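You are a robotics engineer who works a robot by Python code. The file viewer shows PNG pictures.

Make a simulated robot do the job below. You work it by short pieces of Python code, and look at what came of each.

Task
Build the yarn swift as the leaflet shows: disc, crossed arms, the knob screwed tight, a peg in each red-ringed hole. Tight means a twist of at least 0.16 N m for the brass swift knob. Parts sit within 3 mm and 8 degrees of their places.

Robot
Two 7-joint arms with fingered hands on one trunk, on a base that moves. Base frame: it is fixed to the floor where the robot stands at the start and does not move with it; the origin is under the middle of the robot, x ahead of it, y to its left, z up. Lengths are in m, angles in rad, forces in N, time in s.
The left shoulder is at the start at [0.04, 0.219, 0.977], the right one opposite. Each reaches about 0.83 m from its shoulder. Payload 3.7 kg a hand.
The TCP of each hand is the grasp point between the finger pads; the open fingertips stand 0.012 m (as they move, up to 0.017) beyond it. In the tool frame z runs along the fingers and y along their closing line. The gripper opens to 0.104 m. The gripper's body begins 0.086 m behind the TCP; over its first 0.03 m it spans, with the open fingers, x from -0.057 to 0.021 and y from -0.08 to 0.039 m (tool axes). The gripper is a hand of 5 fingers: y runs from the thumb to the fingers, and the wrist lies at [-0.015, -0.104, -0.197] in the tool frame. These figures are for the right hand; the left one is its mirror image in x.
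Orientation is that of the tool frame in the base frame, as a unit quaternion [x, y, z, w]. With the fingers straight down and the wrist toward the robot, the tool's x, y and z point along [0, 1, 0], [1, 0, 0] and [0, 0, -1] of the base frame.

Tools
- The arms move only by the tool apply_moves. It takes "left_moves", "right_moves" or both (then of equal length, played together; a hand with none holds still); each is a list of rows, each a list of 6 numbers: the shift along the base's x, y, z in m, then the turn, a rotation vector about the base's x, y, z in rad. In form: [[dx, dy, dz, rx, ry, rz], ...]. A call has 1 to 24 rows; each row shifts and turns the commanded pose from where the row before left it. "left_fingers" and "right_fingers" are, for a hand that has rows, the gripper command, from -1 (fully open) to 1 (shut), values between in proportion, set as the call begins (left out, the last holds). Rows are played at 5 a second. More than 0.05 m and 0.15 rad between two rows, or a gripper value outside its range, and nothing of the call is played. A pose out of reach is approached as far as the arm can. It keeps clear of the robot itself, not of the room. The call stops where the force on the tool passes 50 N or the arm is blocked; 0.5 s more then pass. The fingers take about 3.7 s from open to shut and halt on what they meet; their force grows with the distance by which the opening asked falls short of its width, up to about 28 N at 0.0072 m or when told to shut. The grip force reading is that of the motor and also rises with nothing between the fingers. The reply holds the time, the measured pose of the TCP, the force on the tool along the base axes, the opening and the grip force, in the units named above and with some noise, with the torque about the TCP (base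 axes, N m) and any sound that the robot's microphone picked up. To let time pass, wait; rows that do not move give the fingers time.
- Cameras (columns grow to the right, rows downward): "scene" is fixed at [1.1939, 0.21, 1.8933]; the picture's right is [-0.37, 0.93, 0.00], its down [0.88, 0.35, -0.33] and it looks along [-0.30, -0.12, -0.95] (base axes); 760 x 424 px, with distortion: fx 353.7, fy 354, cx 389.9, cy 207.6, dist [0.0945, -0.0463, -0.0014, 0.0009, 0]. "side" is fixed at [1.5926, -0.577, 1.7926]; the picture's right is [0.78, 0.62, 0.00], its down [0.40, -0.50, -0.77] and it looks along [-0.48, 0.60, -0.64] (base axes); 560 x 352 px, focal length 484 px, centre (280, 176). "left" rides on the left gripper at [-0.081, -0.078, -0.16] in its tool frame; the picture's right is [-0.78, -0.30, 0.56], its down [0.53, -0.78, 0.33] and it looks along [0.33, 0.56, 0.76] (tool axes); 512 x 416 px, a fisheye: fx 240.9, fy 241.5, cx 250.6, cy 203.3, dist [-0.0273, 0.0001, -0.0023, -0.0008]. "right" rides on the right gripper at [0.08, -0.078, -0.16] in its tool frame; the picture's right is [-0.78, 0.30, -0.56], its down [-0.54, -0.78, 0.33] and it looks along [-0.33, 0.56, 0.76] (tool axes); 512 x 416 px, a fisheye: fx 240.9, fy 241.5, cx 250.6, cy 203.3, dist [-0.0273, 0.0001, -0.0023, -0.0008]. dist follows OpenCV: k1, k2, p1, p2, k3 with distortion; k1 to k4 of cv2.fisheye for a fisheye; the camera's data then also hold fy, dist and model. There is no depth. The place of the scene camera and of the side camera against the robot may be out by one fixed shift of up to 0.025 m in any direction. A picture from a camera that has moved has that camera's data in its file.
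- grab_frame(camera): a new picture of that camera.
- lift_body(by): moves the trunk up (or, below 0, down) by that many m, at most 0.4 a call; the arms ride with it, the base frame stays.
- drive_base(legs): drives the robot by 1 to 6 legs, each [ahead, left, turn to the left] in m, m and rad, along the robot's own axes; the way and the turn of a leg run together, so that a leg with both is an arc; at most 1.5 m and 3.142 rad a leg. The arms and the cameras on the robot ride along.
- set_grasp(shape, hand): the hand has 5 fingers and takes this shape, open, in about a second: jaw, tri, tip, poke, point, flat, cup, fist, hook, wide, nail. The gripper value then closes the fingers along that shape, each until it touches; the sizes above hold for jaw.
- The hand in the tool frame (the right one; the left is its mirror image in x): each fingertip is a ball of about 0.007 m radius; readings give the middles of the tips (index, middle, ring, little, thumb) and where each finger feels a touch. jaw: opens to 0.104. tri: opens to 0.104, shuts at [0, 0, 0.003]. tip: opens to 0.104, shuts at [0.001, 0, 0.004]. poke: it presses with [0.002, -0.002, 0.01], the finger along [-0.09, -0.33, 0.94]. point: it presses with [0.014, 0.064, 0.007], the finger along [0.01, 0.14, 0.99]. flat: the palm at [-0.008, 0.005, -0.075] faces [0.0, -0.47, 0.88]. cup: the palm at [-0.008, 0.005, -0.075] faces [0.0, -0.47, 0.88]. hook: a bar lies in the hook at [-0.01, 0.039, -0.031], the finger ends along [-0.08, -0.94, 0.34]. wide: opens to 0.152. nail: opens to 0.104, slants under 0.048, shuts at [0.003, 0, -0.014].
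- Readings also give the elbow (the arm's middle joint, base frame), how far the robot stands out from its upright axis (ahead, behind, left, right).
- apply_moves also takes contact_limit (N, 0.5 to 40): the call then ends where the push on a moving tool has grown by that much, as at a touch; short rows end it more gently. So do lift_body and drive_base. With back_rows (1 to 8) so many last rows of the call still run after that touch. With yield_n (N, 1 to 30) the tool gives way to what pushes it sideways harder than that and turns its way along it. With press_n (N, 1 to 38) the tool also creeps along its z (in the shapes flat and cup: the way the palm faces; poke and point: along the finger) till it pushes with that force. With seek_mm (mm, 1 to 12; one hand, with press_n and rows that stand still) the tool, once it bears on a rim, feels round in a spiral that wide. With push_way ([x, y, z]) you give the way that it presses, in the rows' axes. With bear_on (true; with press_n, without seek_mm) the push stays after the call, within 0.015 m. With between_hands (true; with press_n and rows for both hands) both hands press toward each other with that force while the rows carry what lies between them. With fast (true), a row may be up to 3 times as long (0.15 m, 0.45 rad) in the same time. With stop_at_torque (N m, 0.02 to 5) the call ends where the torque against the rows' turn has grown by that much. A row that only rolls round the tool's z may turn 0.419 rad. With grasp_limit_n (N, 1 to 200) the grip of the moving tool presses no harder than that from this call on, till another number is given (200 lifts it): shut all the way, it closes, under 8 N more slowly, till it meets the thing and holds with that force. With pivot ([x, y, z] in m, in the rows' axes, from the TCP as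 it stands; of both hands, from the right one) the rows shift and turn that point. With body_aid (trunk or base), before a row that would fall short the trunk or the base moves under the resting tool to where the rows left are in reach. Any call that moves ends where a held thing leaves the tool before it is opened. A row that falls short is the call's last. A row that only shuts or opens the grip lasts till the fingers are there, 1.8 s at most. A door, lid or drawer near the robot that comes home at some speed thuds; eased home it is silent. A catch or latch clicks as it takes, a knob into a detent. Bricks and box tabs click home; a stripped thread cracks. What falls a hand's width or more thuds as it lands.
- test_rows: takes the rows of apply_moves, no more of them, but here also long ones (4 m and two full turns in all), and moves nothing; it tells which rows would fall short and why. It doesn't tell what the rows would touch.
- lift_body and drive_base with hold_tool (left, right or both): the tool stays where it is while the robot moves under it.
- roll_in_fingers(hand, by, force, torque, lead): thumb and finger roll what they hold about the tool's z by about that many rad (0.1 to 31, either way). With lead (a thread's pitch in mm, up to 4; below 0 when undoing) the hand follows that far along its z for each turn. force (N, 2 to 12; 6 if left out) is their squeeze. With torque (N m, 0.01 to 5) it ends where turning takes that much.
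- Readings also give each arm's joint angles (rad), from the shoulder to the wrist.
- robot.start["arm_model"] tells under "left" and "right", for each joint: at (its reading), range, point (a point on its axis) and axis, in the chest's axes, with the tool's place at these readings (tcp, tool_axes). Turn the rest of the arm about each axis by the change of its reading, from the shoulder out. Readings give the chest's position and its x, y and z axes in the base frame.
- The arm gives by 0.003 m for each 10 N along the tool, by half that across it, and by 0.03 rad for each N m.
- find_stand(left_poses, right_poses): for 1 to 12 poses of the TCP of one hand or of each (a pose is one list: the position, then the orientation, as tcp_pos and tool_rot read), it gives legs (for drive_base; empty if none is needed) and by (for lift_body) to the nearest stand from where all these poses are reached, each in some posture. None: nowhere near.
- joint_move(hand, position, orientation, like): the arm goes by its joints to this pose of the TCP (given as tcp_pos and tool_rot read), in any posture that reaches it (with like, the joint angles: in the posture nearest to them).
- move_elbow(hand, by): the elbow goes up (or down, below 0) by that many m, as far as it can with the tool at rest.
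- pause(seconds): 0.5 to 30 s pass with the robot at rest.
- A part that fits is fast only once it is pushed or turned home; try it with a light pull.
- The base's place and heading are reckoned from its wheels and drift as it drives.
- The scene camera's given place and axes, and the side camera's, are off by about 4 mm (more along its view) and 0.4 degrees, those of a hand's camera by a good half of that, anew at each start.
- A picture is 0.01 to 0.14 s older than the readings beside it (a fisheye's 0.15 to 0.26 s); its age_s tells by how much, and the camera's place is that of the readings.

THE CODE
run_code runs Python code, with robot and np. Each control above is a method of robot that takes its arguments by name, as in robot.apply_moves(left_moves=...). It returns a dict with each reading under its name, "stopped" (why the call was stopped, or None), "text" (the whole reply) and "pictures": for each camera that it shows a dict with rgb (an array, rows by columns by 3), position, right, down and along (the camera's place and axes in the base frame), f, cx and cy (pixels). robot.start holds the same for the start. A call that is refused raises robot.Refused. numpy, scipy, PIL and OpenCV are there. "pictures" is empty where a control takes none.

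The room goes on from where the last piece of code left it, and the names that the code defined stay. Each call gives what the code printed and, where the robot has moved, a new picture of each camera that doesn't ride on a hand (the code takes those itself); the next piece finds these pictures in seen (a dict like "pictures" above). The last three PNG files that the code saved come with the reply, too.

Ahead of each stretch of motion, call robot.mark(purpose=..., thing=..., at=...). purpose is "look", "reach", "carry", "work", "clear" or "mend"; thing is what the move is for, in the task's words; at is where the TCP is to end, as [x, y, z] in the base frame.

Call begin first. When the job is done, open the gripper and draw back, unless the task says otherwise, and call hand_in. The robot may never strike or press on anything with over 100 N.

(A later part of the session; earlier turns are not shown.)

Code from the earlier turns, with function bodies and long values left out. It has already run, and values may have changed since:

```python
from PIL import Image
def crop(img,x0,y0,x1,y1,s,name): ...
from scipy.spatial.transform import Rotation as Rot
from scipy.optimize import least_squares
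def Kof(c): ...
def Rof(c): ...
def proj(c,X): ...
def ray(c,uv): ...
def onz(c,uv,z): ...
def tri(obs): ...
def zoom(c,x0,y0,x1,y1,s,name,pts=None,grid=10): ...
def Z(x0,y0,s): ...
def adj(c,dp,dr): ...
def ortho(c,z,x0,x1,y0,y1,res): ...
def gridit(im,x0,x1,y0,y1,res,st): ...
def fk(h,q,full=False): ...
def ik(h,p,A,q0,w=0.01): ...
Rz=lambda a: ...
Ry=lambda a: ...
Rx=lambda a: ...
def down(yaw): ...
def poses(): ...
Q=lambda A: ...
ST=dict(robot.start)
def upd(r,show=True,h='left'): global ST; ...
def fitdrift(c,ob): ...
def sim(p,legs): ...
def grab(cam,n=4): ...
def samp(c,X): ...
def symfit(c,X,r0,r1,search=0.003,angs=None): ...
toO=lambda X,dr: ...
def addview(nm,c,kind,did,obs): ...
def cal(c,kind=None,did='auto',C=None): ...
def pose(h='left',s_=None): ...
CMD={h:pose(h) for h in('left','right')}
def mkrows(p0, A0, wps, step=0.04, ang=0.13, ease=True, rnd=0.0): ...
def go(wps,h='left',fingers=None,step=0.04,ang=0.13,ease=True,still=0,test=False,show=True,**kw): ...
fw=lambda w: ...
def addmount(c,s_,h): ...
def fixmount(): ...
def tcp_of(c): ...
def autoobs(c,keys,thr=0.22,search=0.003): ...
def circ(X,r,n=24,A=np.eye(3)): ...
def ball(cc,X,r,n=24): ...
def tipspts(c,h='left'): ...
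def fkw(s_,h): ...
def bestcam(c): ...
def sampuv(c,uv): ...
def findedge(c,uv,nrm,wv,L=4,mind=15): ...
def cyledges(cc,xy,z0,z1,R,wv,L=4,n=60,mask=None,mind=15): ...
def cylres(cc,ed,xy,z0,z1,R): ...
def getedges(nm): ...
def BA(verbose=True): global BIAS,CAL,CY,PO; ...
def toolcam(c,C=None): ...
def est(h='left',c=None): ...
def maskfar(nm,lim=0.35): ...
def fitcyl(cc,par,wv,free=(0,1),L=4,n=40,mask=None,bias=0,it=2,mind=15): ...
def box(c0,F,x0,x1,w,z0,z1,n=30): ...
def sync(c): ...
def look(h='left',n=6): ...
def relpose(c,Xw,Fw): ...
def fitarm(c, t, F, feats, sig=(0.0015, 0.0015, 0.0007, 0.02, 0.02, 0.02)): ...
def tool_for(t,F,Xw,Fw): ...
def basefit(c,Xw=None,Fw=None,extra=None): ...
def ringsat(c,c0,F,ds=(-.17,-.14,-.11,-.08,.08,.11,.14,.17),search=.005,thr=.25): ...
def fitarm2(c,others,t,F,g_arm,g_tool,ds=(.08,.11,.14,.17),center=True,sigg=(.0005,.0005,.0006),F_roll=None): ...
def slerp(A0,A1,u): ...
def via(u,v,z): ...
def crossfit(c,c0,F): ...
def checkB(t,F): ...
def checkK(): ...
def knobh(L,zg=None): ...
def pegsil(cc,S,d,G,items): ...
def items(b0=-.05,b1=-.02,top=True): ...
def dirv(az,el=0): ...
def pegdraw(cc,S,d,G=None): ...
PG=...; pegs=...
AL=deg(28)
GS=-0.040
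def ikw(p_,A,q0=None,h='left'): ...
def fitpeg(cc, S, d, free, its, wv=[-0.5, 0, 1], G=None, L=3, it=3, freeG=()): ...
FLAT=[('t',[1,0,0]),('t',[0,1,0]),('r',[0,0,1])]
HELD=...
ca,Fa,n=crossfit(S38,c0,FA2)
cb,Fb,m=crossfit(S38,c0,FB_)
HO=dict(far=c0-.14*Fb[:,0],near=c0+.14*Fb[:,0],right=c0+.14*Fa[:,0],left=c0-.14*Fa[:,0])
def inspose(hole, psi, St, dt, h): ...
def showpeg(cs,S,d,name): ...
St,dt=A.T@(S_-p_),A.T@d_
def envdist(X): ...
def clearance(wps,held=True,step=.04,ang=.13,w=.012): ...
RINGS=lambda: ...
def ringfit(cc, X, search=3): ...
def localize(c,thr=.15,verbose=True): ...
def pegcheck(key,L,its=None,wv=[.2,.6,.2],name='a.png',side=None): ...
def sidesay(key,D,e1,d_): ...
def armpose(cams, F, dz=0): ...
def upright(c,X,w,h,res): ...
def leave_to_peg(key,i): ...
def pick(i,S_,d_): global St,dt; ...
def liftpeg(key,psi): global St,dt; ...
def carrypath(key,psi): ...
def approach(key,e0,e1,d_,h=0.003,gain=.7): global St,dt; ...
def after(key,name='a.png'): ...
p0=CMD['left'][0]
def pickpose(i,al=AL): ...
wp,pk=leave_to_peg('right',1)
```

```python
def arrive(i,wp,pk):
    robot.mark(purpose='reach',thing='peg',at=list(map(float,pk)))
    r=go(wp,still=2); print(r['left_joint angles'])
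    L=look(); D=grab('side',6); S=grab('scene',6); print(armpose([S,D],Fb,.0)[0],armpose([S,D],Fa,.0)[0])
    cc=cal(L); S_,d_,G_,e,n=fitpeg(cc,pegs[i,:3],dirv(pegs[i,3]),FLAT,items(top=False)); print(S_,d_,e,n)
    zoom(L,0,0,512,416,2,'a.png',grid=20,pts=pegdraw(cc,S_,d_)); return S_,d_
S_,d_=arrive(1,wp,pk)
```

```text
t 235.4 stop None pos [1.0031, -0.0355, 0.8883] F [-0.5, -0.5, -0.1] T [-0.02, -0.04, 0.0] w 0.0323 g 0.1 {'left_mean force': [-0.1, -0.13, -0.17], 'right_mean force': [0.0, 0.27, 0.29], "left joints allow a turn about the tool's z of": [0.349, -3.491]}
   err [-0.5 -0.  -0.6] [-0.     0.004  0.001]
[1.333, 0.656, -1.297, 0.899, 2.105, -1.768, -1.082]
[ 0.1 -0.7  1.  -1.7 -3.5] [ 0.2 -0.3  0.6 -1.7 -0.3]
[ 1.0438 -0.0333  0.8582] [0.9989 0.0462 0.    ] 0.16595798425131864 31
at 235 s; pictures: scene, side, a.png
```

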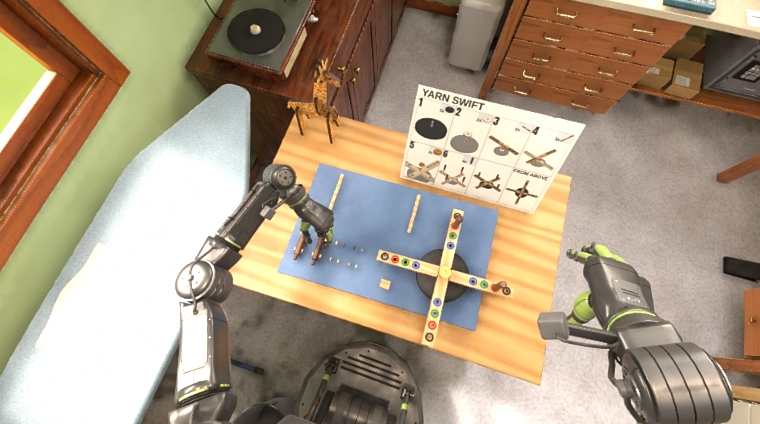

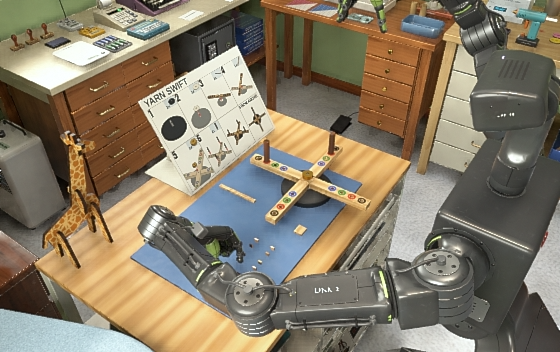

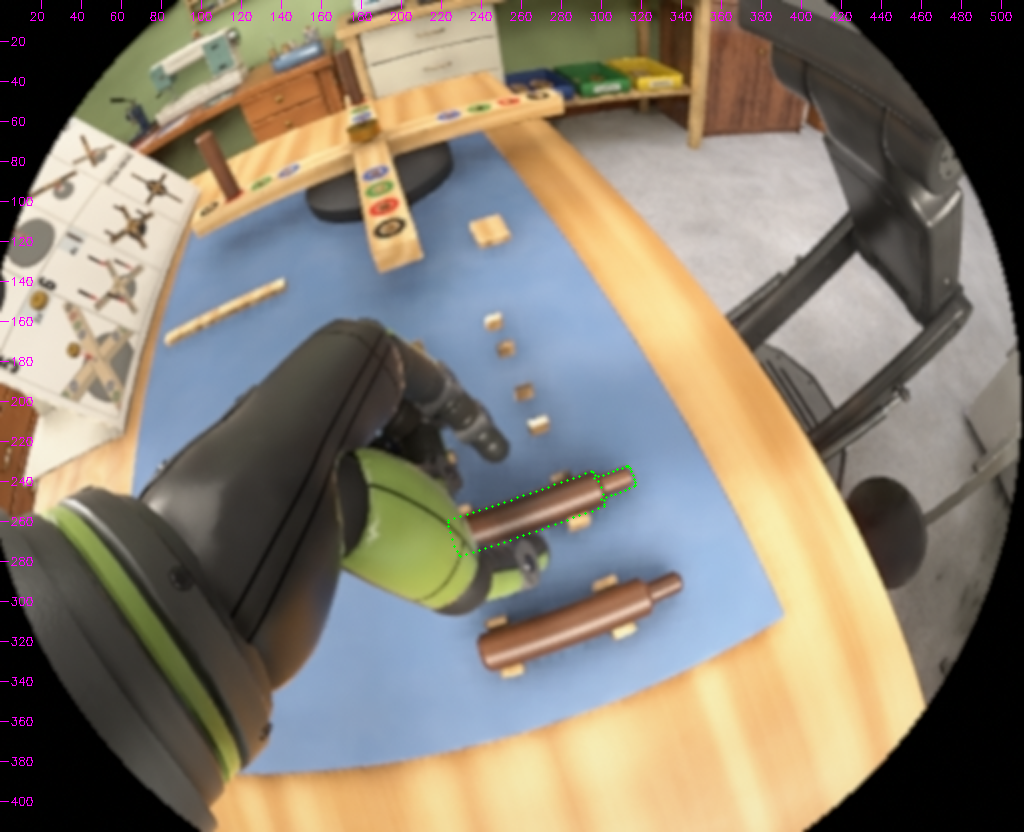

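```python
def pick(i,S_,d_):
    global St,dt
    pegs[i,:2]=S_[:2]; pegs[i,3]=np.arctan2(d_[1],d_[0]); pk,Ak=pickpose(i)
    robot.mark(purpose='reach',thing='peg',at=list(map(float,pk)))
    r=go([(pk+[0,0,0.0007],Ak,0.010)],still=1,fingers=fw(0.028))
    L=look(); cc=cal(L); p_,A=CMD['left']
    S_,d_,G_,e,n=fitpeg(cc,S_,d_,FLAT,HELD); dlt=S_+d_*GS+[0,0,-0.0008]-(p_+A@np.array([0,-0.0008,0.0036])); dlt-=d_*(dlt@d_); print('fit',e,n,'dlt',dlt)
    assert np.linalg.norm(dlt)<.0045 and n>18
    if np.linalg.norm(dlt)>.0006: r=upd(robot.apply_moves(left_moves=[list(map(float,np.r_[dlt,0,0,0]))]))
    r=upd(robot.apply_moves(left_moves=[[0]*6]*2,left_fingers=1.0,grasp_limit_n=5)); print(r['left_fingertips'])
    L=look(); cc=cal(L); p_,A=CMD['left']
    S_,d_,G_,e,n=fitpeg(cc,S_,d_,FLAT,HELD); St,dt=A.T@(S_-p_),A.T@d_; print('grip point in tool',St+dt*GS,dt,e,n)
    assert .008<r['left_grip_width']<.013 and r['left_grip_force']>2.5
pick(1,S_,d_); liftpeg('near',2.7); wp=carrypath('near',2.7)
```

```text
t 236.5 stop None pos [1.001, -0.035, 0.8608] F [-0.2, -0.3, 0.7] T [-0.01, 0.0, -0.01] w 0.0297 g 0.1 {"left joints allow a turn about the tool's z of": [0.349, -3.491]}
   err [-1.1 -0.5 -0.8] [-0.     0.004  0.003]
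fit 0.2237393938874975 23 dlt [ 0.0001 -0.0024 -0.0005]
t 237.0 stop None pos [1.0011, -0.0361, 0.8626] F [0.1, 0.1, 0.0] T [-0.01, 0.01, -0.02] w 0.0297 g 0.0 {"left joints allow a turn about the tool's z of": [0.349, -3.491]}
t 238.7 stop None pos [1.0, -0.0345, 0.8618] F [-0.1, 0.9, -0.1] T [-0.01, 0.0, -0.01] w 0.0143 g 5.1 {'left_mean force': [-0.22, 0.18, 0.33], 'left_touch': [[0.0003, 0.0097, 0.0039], None, None, None, [-0.0005, -0.0093, 0.003]], 'right_mean force': [-0.05, 0.05, 0.22], "left joints allow a turn about the tool's z of": [0.349, -3.491]}
[[-0.0007, 0.0135, 0.0045], [0.0079, -0.0031, -0.053], [0.0241, -0.0066, -0.062], [0.0356, -0.0069, -0.0663], [-0.0006, -0.0152, 0.0027]]
grip point in tool [-0.0014 -0.0004  0.0051] [-0.885  -0.0034  0.4656] 0.12444638389934547 23
Traceback (most recent call last):
  File "code83", line 15, in <module>
    pick(1,S_,d_); liftpeg('near',2.7); wp=carrypath('near',2.7)
    ~~~~^^^^^^^^^
  File "code83", line 14, in pick
    assert .008<r['left_grip_width']<.013 and r['left_grip_force']>2.5
           ^^^^^^^^^^^^^^^^^^^^^^^^^^^^^^^^^^^^^^^^^^^^^^^^^^^^^^^^^^^
AssertionError
at 239 s; pictures: scene, side
```

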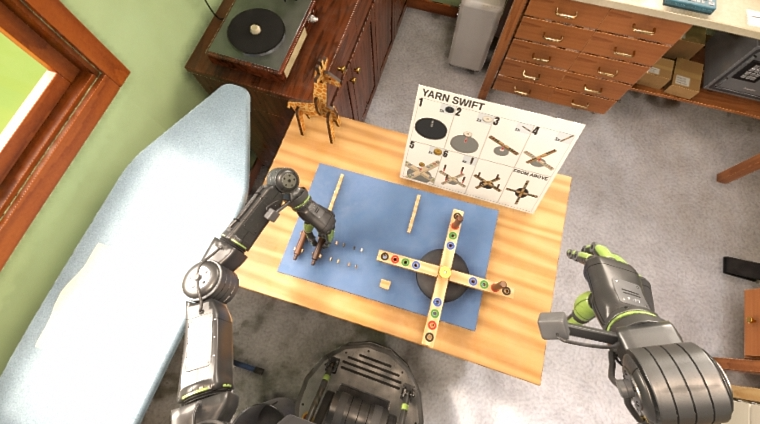

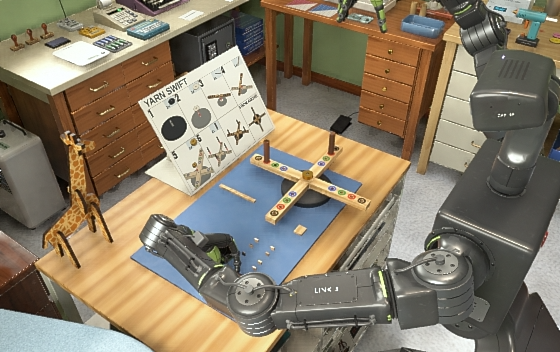

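```python
liftpeg('near',2.7); print(ST['left_joint angles']); wp=carrypath('near',2.7)
```

```text
t 240.1 stop stopped in row 6 (left hand): the held thing left the tool; the commanded pose is now the measured one pos [1.0023, -0.0362, 0.8948] F [0.5, 0.5, -0.4] T [0.02, -0.01, 0.01] w 0.0 g 0.1 {"left joints allow a turn about the tool's z of": [0.349, -3.491], 'stopped in row 6 (left hand)': 'the held thing left the tool; the commanded pose is now the measured one'}
Traceback (most recent call last):
  File "code84", line 2, in <module>
    liftpeg('near',2.7); print(ST['left_joint angles']); wp=carrypath('near',2.7)
    ~~~~~~~^^^^^^^^^^^^
  File "code74", line 19, in liftpeg
    r=go([(p0+[0,0,0.003],None,0.003),(p0+[0,0,0.035],None,0.008)],ease=False,still=1); assert not r['stopped']
                                                                                               ^^^^^^^^^^^^^^^^
AssertionError
at 240 s; pictures: scene, side
```

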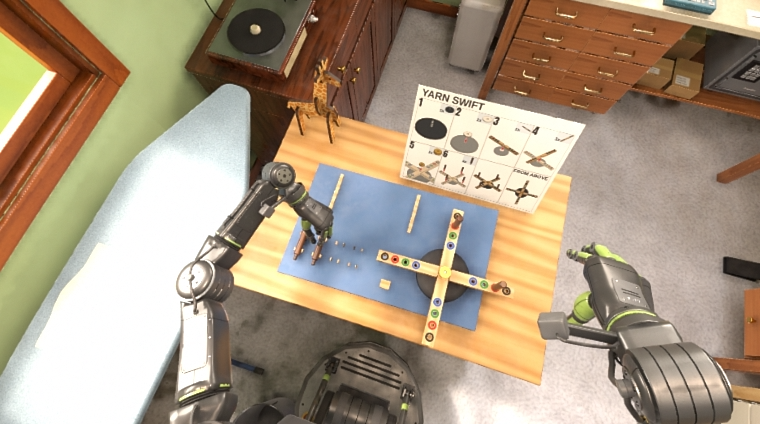

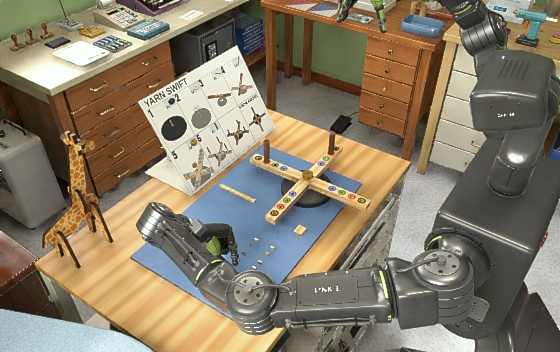

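```python
L=look(); cc=cal(L); i=1
S_,d_,G_,e,n=fitpeg(cc,pegs[i,:3]+[.001,0,0],dirv(.049),FLAT,items(b0=-.045,top=False),L=5); print(S_,d_,e,n)
zoom(L,220,200,370,310,7,'b.png',pts=pegdraw(cc,S_,d_))
def pick(i,S_,d_,purpose='reach',pre=[]):
    global St,dt
    pegs[i,:2]=S_[:2]; pegs[i,3]=np.arctan2(d_[1],d_[0]); pk,Ak=pickpose(i); pk[2]=0.8607
    robot.mark(purpose=purpose,thing='peg',at=list(map(float,pk)))
    r=go([(pk+[0,0,h],Ak,s_) for h,s_ in pre]+[(pk,Ak,0.008)],still=1,fingers=fw(0.030))
    L=look(); cc=cal(L); p_,A=CMD['left']
    S_,d_,G_,e,n=fitpeg(cc,S_,d_,FLAT,HELD); dlt=S_+d_*GS-(p_+A@np.array([0,-0.0008,0.0036])); dlt-=d_*(dlt@d_); dlt[:2]*=.7; dlt[2]=0.8601-r['left_tcp_pos'][2]; print('fit',e,n,'dlt',dlt)
    assert np.linalg.norm(dlt)<.0045 and n>18
    if np.linalg.norm(dlt)>.0006: r=upd(robot.apply_moves(left_moves=[list(map(float,np.r_[dlt,0,0,0])),[0]*6]))
    dz=min(0,0.8602-r['left_tcp_pos'][2])
    if dz<-.0007: r=upd(robot.apply_moves(left_moves=[[0,0,float(dz),0,0,0],[0]*6]))
    r=upd(robot.apply_moves(left_moves=[[0]*6]*2,left_fingers=1.0,grasp_limit_n=4.5)); print(r['left_fingertips'],r['left_joint angles'])
    L=look(); cc=cal(L); p_,A=CMD['left']
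    S_,d_,G_,e,n=fitpeg(cc,S_,d_,FLAT,HELD); St,dt=A.T@(S_-p_),A.T@d_; print('grip point in tool',St+dt*GS,dt,e,n)
    assert .008<r['left_grip_width']<.013 and r['left_grip_force']>2.3 and r['left_tcp_pos'][2]<0.8612
assert e<.25 and n>22
pick(1,S_,d_,'mend',[(0.028,0.004)]); liftpeg('near',2.7); wp=carrypath('near',2.7)
```

```text
[ 1.0455 -0.0331  0.8582] [0.9989 0.0472 0.    ] 0.17271639950890205 28
t 241.8 stop None pos [1.0029, -0.0351, 0.8624] F [0.3, 0.6, 0.1] T [0.0, 0.01, 0.01] w 0.0282 g 0.1 {"left joints allow a turn about the tool's z of": [0.349, -3.491]}
   err [-1.  -0.8  1.7] [-0.001  0.004  0.004]
fit 0.15650816141164797 23 dlt [ 0.     -0.0002 -0.0023]
t 242.3 stop None pos [1.0036, -0.034, 0.861] F [-1.1, -0.4, 2.7] T [-0.07, -0.03, 0.0] w 0.0283 g 0.1 {'left_touch': [None, None, None, None, [0.0054, -0.0246, 0.0125]], "left joints allow a turn about the tool's z of": [0.349, -3.491]}
t 242.8 stop None pos [1.0036, -0.0338, 0.8617] F [-0.1, 0.9, 4.2] T [-0.1, 0.02, -0.02] w 0.0282 g 0.0 {'left_touch': [None, None, None, None, [0.0048, -0.0249, 0.0116]], "left joints allow a turn about the tool's z of": [0.349, -3.491]}
t 244.5 stop None pos [1.0024, -0.0342, 0.8614] F [1.0, -1.0, 4.9] T [-0.12, -0.01, 0.04] w 0.0139 g 4.9 {'left_mean force': [-0.3, -1.55, 5.07], 'left_touch': [[-0.0003, 0.0084, 0.0045], None, None, None, [0.0017, -0.0145, 0.0078]], 'right_mean force': [-0.01, -0.08, -0.13], "left joints allow a turn about the tool's z of": [0.349, -3.491]}
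[[-0.0011, 0.0132, 0.0041], [0.009, -0.0047, -0.0518], [0.0248, -0.0069, -0.061], [0.0362, -0.0068, -0.0667], [-0.0027, -0.0161, 0.0028]] [1.278, 0.632, -1.267, 0.857, 2.058, -1.751, -1.126]
grip point in tool [-0.0005 -0.0013  0.0029] [-0.8857 -0.0045  0.4643] 0.12124915779791093 23
Traceback (most recent call last):
  File "code85", line 21, in <module>
    pick(1,S_,d_,'mend',[(0.028,0.004)]); liftpeg('near',2.7); wp=carrypath('near',2.7)
    ~~~~^^^^^^^^^^^^^^^^^^^^^^^^^^^^^^^^
  File "code85", line 19, in pick
    assert .008<r['left_grip_width']<.013 and r['left_grip_force']>2.3 and r['left_tcp_pos'][2]<0.8612
           ^^^^^^^^^^^^^^^^^^^^^^^^^^^^^^^^^^^^^^^^^^^^^^^^^^^^^^^^^^^^^^^^^^^^^^^^^^^^^^^^^^^^^^^^^^^
AssertionError
at 245 s; pictures: scene, side, b.png
```

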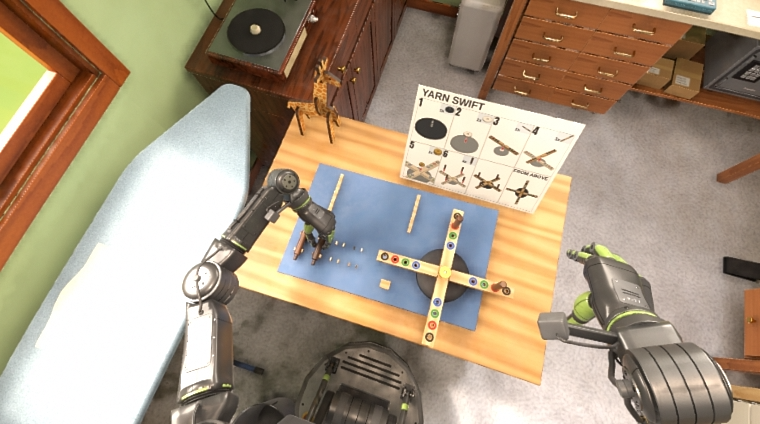

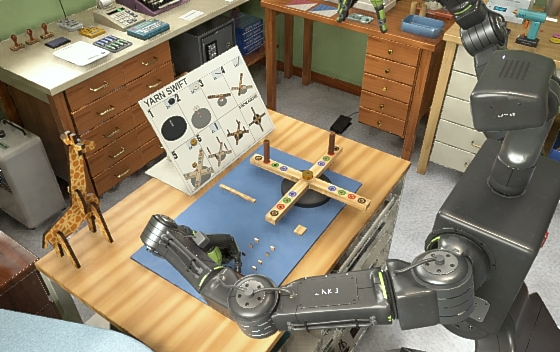

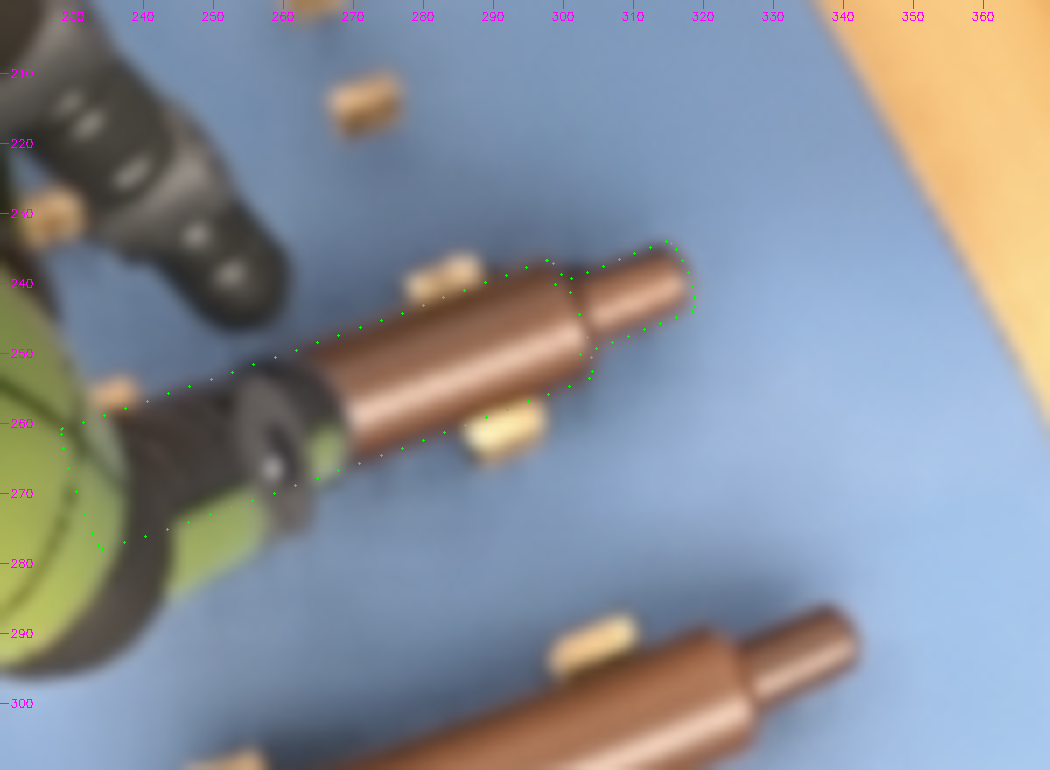

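```python
r=upd(robot.apply_moves(left_moves=[[0,0,0.0006,0,0,0],[0,0,0.0006,0,0,0],[0]*6,[0]*6,[0]*6,[0]*6],left_fingers=1.0,grasp_limit_n=6)); print(r['left_fingertips'],r['left_joint angles'])
L=look(); cc=cal(L); p_,A=CMD['left']
S_,d_,G_,e,n=fitpeg(cc,p_+A@St,A@dt,FLAT,HELD); print(S_,d_,e,n)
zoom(L,200,180,350,300,8,'b.png',pts=pegdraw(cc,S_,d_));
```

```text
t 245.9 stop None pos [1.0029, -0.0344, 0.8617] F [-0.9, -0.6, 3.2] T [-0.05, -0.01, 0.01] w 0.0123 g 6.0 {'left_mean force': [-0.79, -0.16, 2.83], 'left_touch': [[-0.0014, 0.0078, 0.0048], None, None, None, [0.0014, -0.0131, 0.0066]], 'right_mean force': [0.21, -0.14, 0.12], "left joints allow a turn about the tool's z of": [0.349, -3.491]}
[[-0.0011, 0.0132, 0.0041], [0.0091, -0.0024, -0.0587], [0.0254, -0.0048, -0.0639], [0.0369, -0.006, -0.0706], [-0.0011, -0.0156, 0.0022]] [1.276, 0.635, -1.265, 0.864, 2.059, -1.751, -1.124]
[ 1.0443 -0.0344  0.8579] [0.9989 0.0475 0.0005] 0.1284282749933602 23
at 246 s; pictures: scene, side, b.png
```

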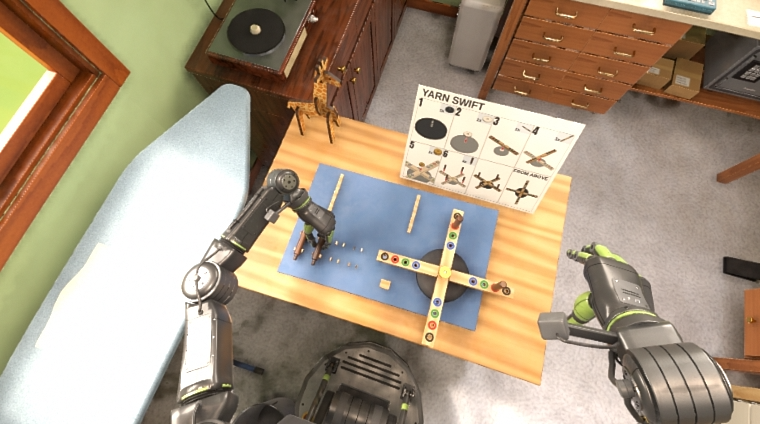

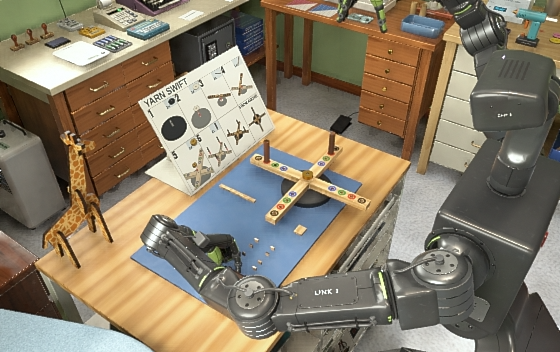

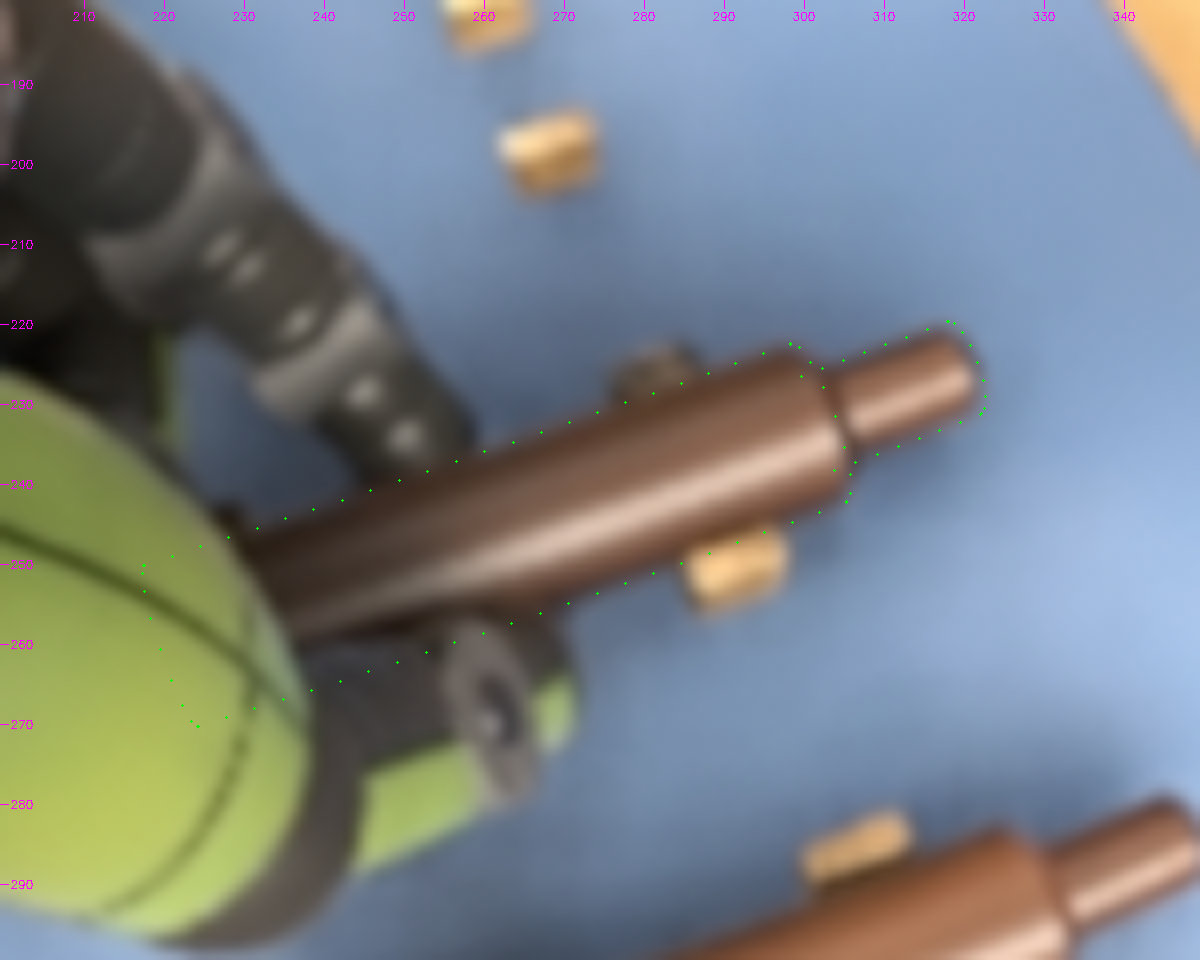

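```python
r=upd(robot.apply_moves(left_moves=[[0,0,z,0,0,0] for z in(.0006,.0006,.0006,.0006,.001,.001,.0015,.002,0,0)],left_fingers=1.0,grasp_limit_n=5)); print(r['left_fingertips'])
L=look(); cc=cal(L); p_,A=CMD['left']
S_,d_,G_,e,n=fitpeg(cc,p_+A@St,A@dt,FLAT,HELD); print(A.T@(S_+d_*GS-p_),A.T@d_,e,n)
zoom(L,200,180,350,300,8,'b.png',pts=pegdraw(cc,p_+A@St,A@dt));
```

```text
t 248.0 stop None pos [1.0036, -0.0346, 0.8673] F [0.6, -0.1, 0.1] T [0.04, -0.01, 0.01] w 0.0114 g 3.1 {'left_mean force': [-0.23, -0.54, -0.15], 'left_touch': [[0.0, 0.0084, 0.0039], None, None, None, [-0.001, -0.0088, 0.0042]], 'right_mean force': [-0.02, 0.67, 0.22], "left joints allow a turn about the tool's z of": [0.349, -3.491]}
[[-0.0012, 0.0149, 0.0036], [0.0087, -0.0026, -0.0543], [0.0252, -0.0057, -0.062], [0.0356, -0.007, -0.0664], [-0.0005, -0.0149, 0.0036]]
[-0.0001 -0.0007  0.0026] [-0.8847 -0.0469  0.4638] 0.10922051991136136 23
at 248 s; pictures: scene, side, b.png
```

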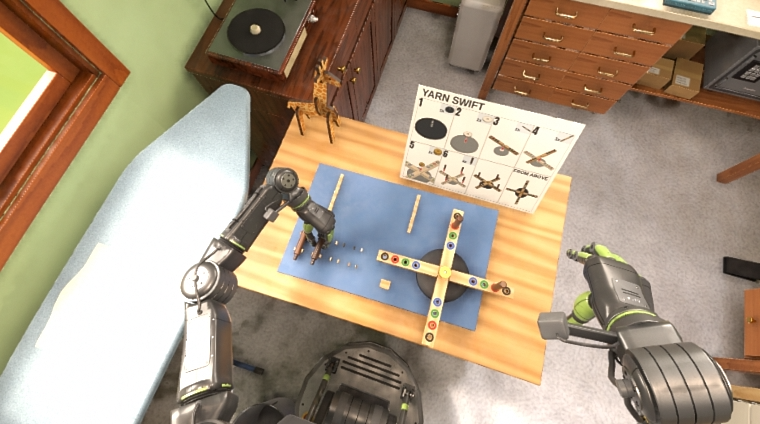

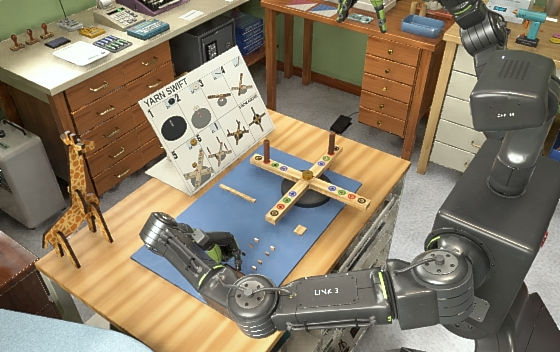

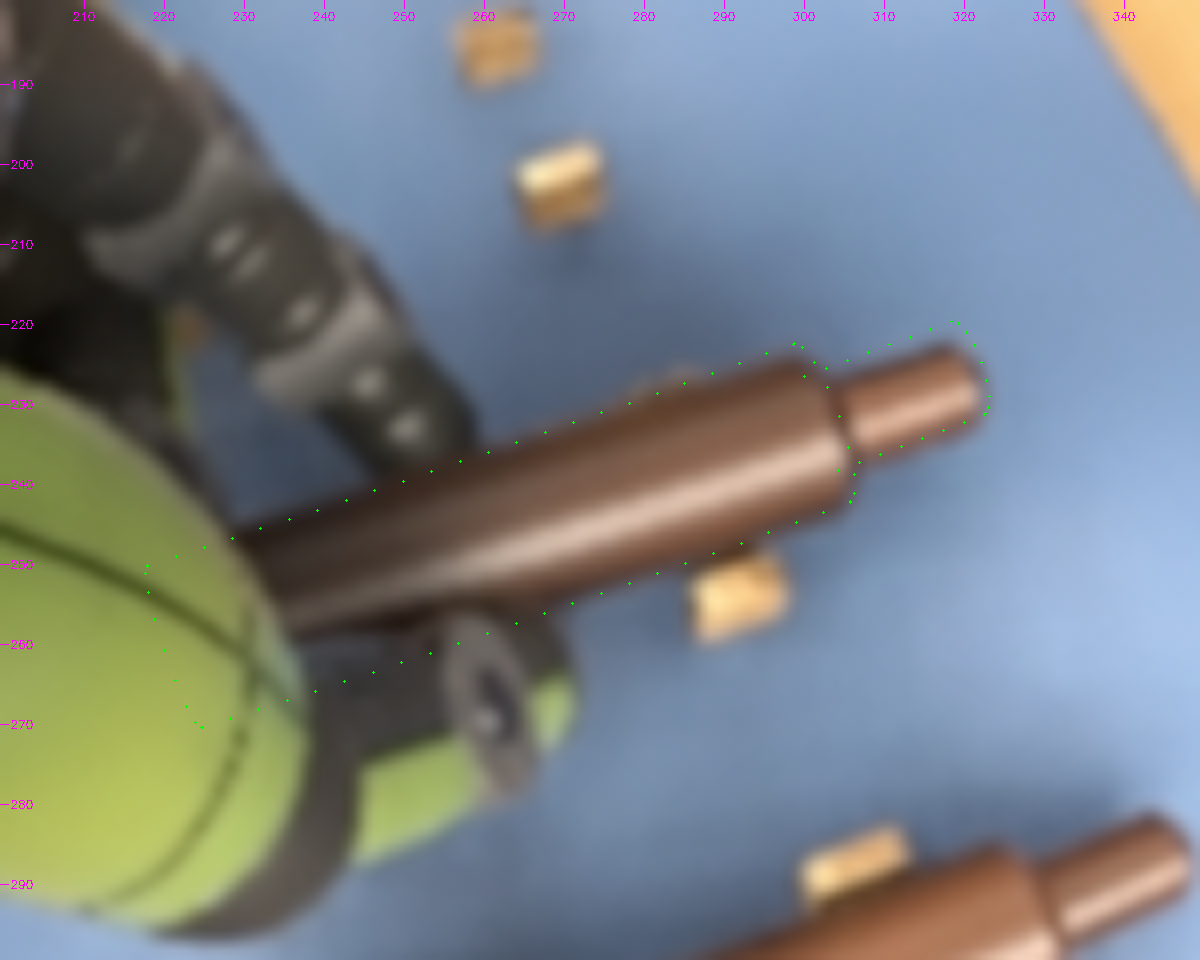

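```python
St,dt=A.T@(S_-p_),A.T@d_
robot.mark(purpose='carry',thing='peg',at=list(map(float,inspose(HO['near'],2.7,St,dt,-.016)[0])))
p0,A0=CMD['left']; ph,Ah=inspose(HO['near'],2.7,St,dt,0.02)
r=go([(p0+[0,0,0.022],None,0.008),(p0+[0.015,0.065,0.07],slerp(A0,Ah,.1),0.025)],still=2); assert not r['stopped']
L=look(); cs=[L,bestcam(grab('right',6)),grab('scene',6),grab('side',6)]; p_,A=CMD['left']
def multipeg(cs,use):
    global St,dt
    p_,A=tcp_of(cs[0]); nv=np.cross([0,1,0],dt); nv/=np.linalg.norm(nv); g0=St+dt*GS; d0=dt.copy(); v=np.zeros(5+3*len(cs))
    def mk(v):
        d=Rot.from_rotvec(v[3]*20*nv+v[4]*20*np.array([0,1,0])).apply(d0); return g0+v[:3]-d*GS,d
    ccs=[cal(c) for c in cs]
    for it in range(3):
        s_,d=mk(v); E=[]
        for j in use:
            uv,n=pegsil(ccs[j],p_+A@s_,A@d,PG,HELD); e,ok=findedge(ccs[j],uv+v[5+3*j:7+3*j]*1e3,n,[-.5,0,1],3 if j==0 else 1.5); E.append((j,[a for a,k in zip(HELD,ok) if k],e[ok],n[ok]))
        def f(v):
            s_,d=mk(v); sh=v[5:].reshape(-1,3)*1e3
            return np.r_[np.concatenate([(((e-sh[j,:2]-pegsil(ccs[j],p_+A@s_,A@d,PG,its)[0])*n).sum(1)-sh[j,2])/.2 for j,its,e,n in E]),v[:3]/.0007,v[3:5]*20/.04,(sh/np.array([[.02,.02,.3]]+[[.35,.35,.3]]*(len(cs)-1))).ravel()]
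        s=least_squares(f,v,x_scale=1e-3,loss='cauchy'); v=s.x
    sd_=np.sqrt(np.diag(np.linalg.inv(s.jac.T@s.jac))); print('shift',v[:3],'turn n,y',v[3:5]*20,'+-',sd_[3:5]*20,'px',v[5:]*1e3,[len(e[1]) for e in E]); return mk(v)
St2,dt2=multipeg(cs,[0,1,2]); print(St2+dt2*GS,dt2)
showpeg(cs,p_+A@St2,A@dt2,'a.png')
```

```text
t 250.1 stop None pos [1.0184, 0.0302, 0.9384] F [0.6, 0.9, -0.4] T [0.02, 0.01, -0.03] w 0.0099 g 3.0 {'left_mean force': [0.1, 0.29, 0.18], 'left_touch': [[-0.0014, 0.0094, 0.0036], None, None, None, [-0.0007, -0.0088, 0.0044]], 'right_mean force': [0.07, -0.03, 0.49], "left joints allow a turn about the tool's z of": [0.698, -3.84]}
   err [-0.1  0.6  0.7] [ 0.003 -0.003  0.001]
shift [-0.0003 -0.0002  0.0004] turn n,y [-0.0478  0.0259] +- [0.0049 0.0115] px [ 0.0002  0.0003 -0.2802  0.8913  0.0999 -0.4003  0.062   0.6627  0.0063  0.      0.      0.    ] [23, 19, 23]
[-0.0003 -0.0008  0.0031] [-0.8733  0.0009  0.4871]
at 250 s; pictures: scene, side, a.png
```

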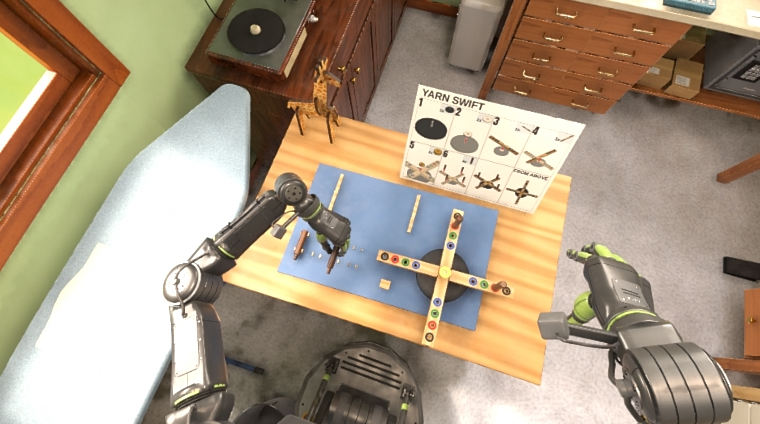

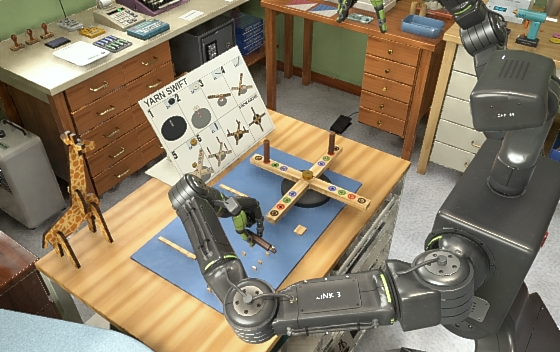

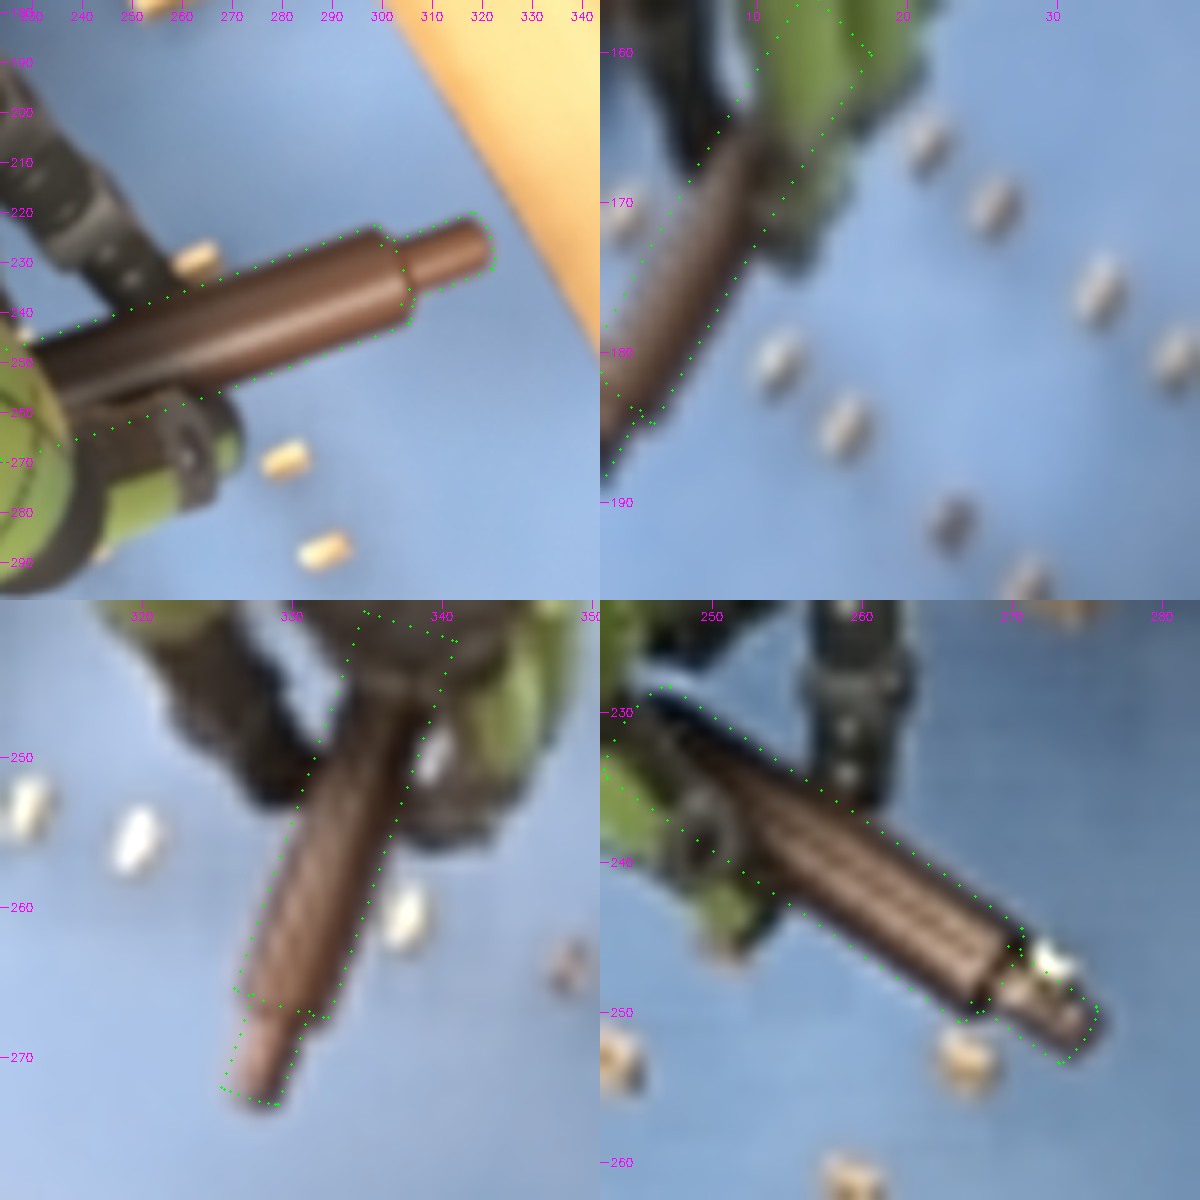

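```python
g=St2+dt2*GS; dt=np.array([-0.880,dt2[1],0.475]); dt/=np.linalg.norm(dt); St=g-dt*GS
nv=np.cross([0,1,0],dt); S_,d_,G_,e,n=fitpeg(cal(L),p_+A@St,A@dt,[('t',A[:,1]),('t',A@dt),('r',A@nv)],HELD); St,dt=A.T@(S_-p_),A.T@d_; print(St+dt*GS,dt)
ph,Ah=inspose(HO['near'],2.7,St,dt,0.02); p0,A0=CMD['left']; u=ph-p0; u[2]=0; u/=np.linalg.norm(u); m=p0*.6+ph*.4; m[2]=0.99
wp=[(m,slerp(A0,Ah,.45)),(ph-u*.018+[0,0,0.014],slerp(A0,Ah,.97)),(ph,Ah,.015)]
clearance(wp); rows=mkrows(p0,A0,wp)[0]; t=robot.test_rows(left_moves=rows+[[0,0,-0.036,0,0,0]])['text']; print(t); assert t.startswith('every row')
r=go(wp,still=2); print(r['left_joint angles']); assert not r['stopped']
L=look(); cs=[L,bestcam(grab('right',4)),grab('scene',4),grab('side',6)]; p_,A=CMD['left']
e0,e1,d_=pegcheck('near',L,side=cs[3]); showpeg(cs,p_+A@St,A@dt,'b.png')
```

```text
[ 0.0001 -0.0007  0.0028] [-0.88   -0.0069  0.475 ]
14 margin 0.22 {'cam': (0.099, 'mat', 13), 'index': (0.068, 'B', 13), 'knuckle': (0.086, 'B', 13), 'thumb': (0.068, 'B', 13), 'thumb2': (0.088, 'B', 13), 'palm': (0.092, 'B', 13), 'wrist': (0.155, 'B', 13), 'j6': (0.172, 'mat', 13), 'fore': (0.129, 'mat', 13), 'elbow': (0.065, 'mat', 13), 'tip': (0.02, 'B', 13), 'top': (0.079, 'mat', 0)}
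every row is in reach
left fingertips at the last pose, as now bent (base frame): [[1.113, 0.35, 0.933], [1.149, 0.314, 0.969], [1.146, 0.312, 0.986], [1.146, 0.311, 0.999], [1.102, 0.323, 0.932]]
t 254.2 stop None pos [1.1098, 0.335, 0.971] F [-0.4, 0.0, 0.3] T [0.0, -0.03, -0.03] w 0.0099 g 3.0 {'left_mean force': [0.03, 0.22, -0.15], 'left_touch': [[-0.0006, 0.009, 0.0036], None, None, None, [-0.0009, -0.009, 0.0043]], 'right_mean force': [0.13, -0.05, 0.21], "left joints allow a turn about the tool's z of": [2.443, -1.571]}
   err [-0.9 -0.6 -2.1] [-0.005  0.001 -0.001]
[1.127, 0.405, -1.339, 2.279, 0.538, -0.909, -0.476]
left rings 6 rms 0.11 [-0.2  0.8  0.4  0.3  0.2 -0.3 -2.4  0.1]
tip-hole by grip pose [-0.76  0.38 18.57] refit [-0.51  0.9  18.57] axis [ 0.0041  0.0062 -1.    ] e 0.07 n 17 R 8.3 4.6
side rings 6 rms 0.08 [ 0.1 -0.1 -0.   0.   0.   0.  -1.7  0.5]
at 254 s; pictures: scene, side, a.png, b.png
```

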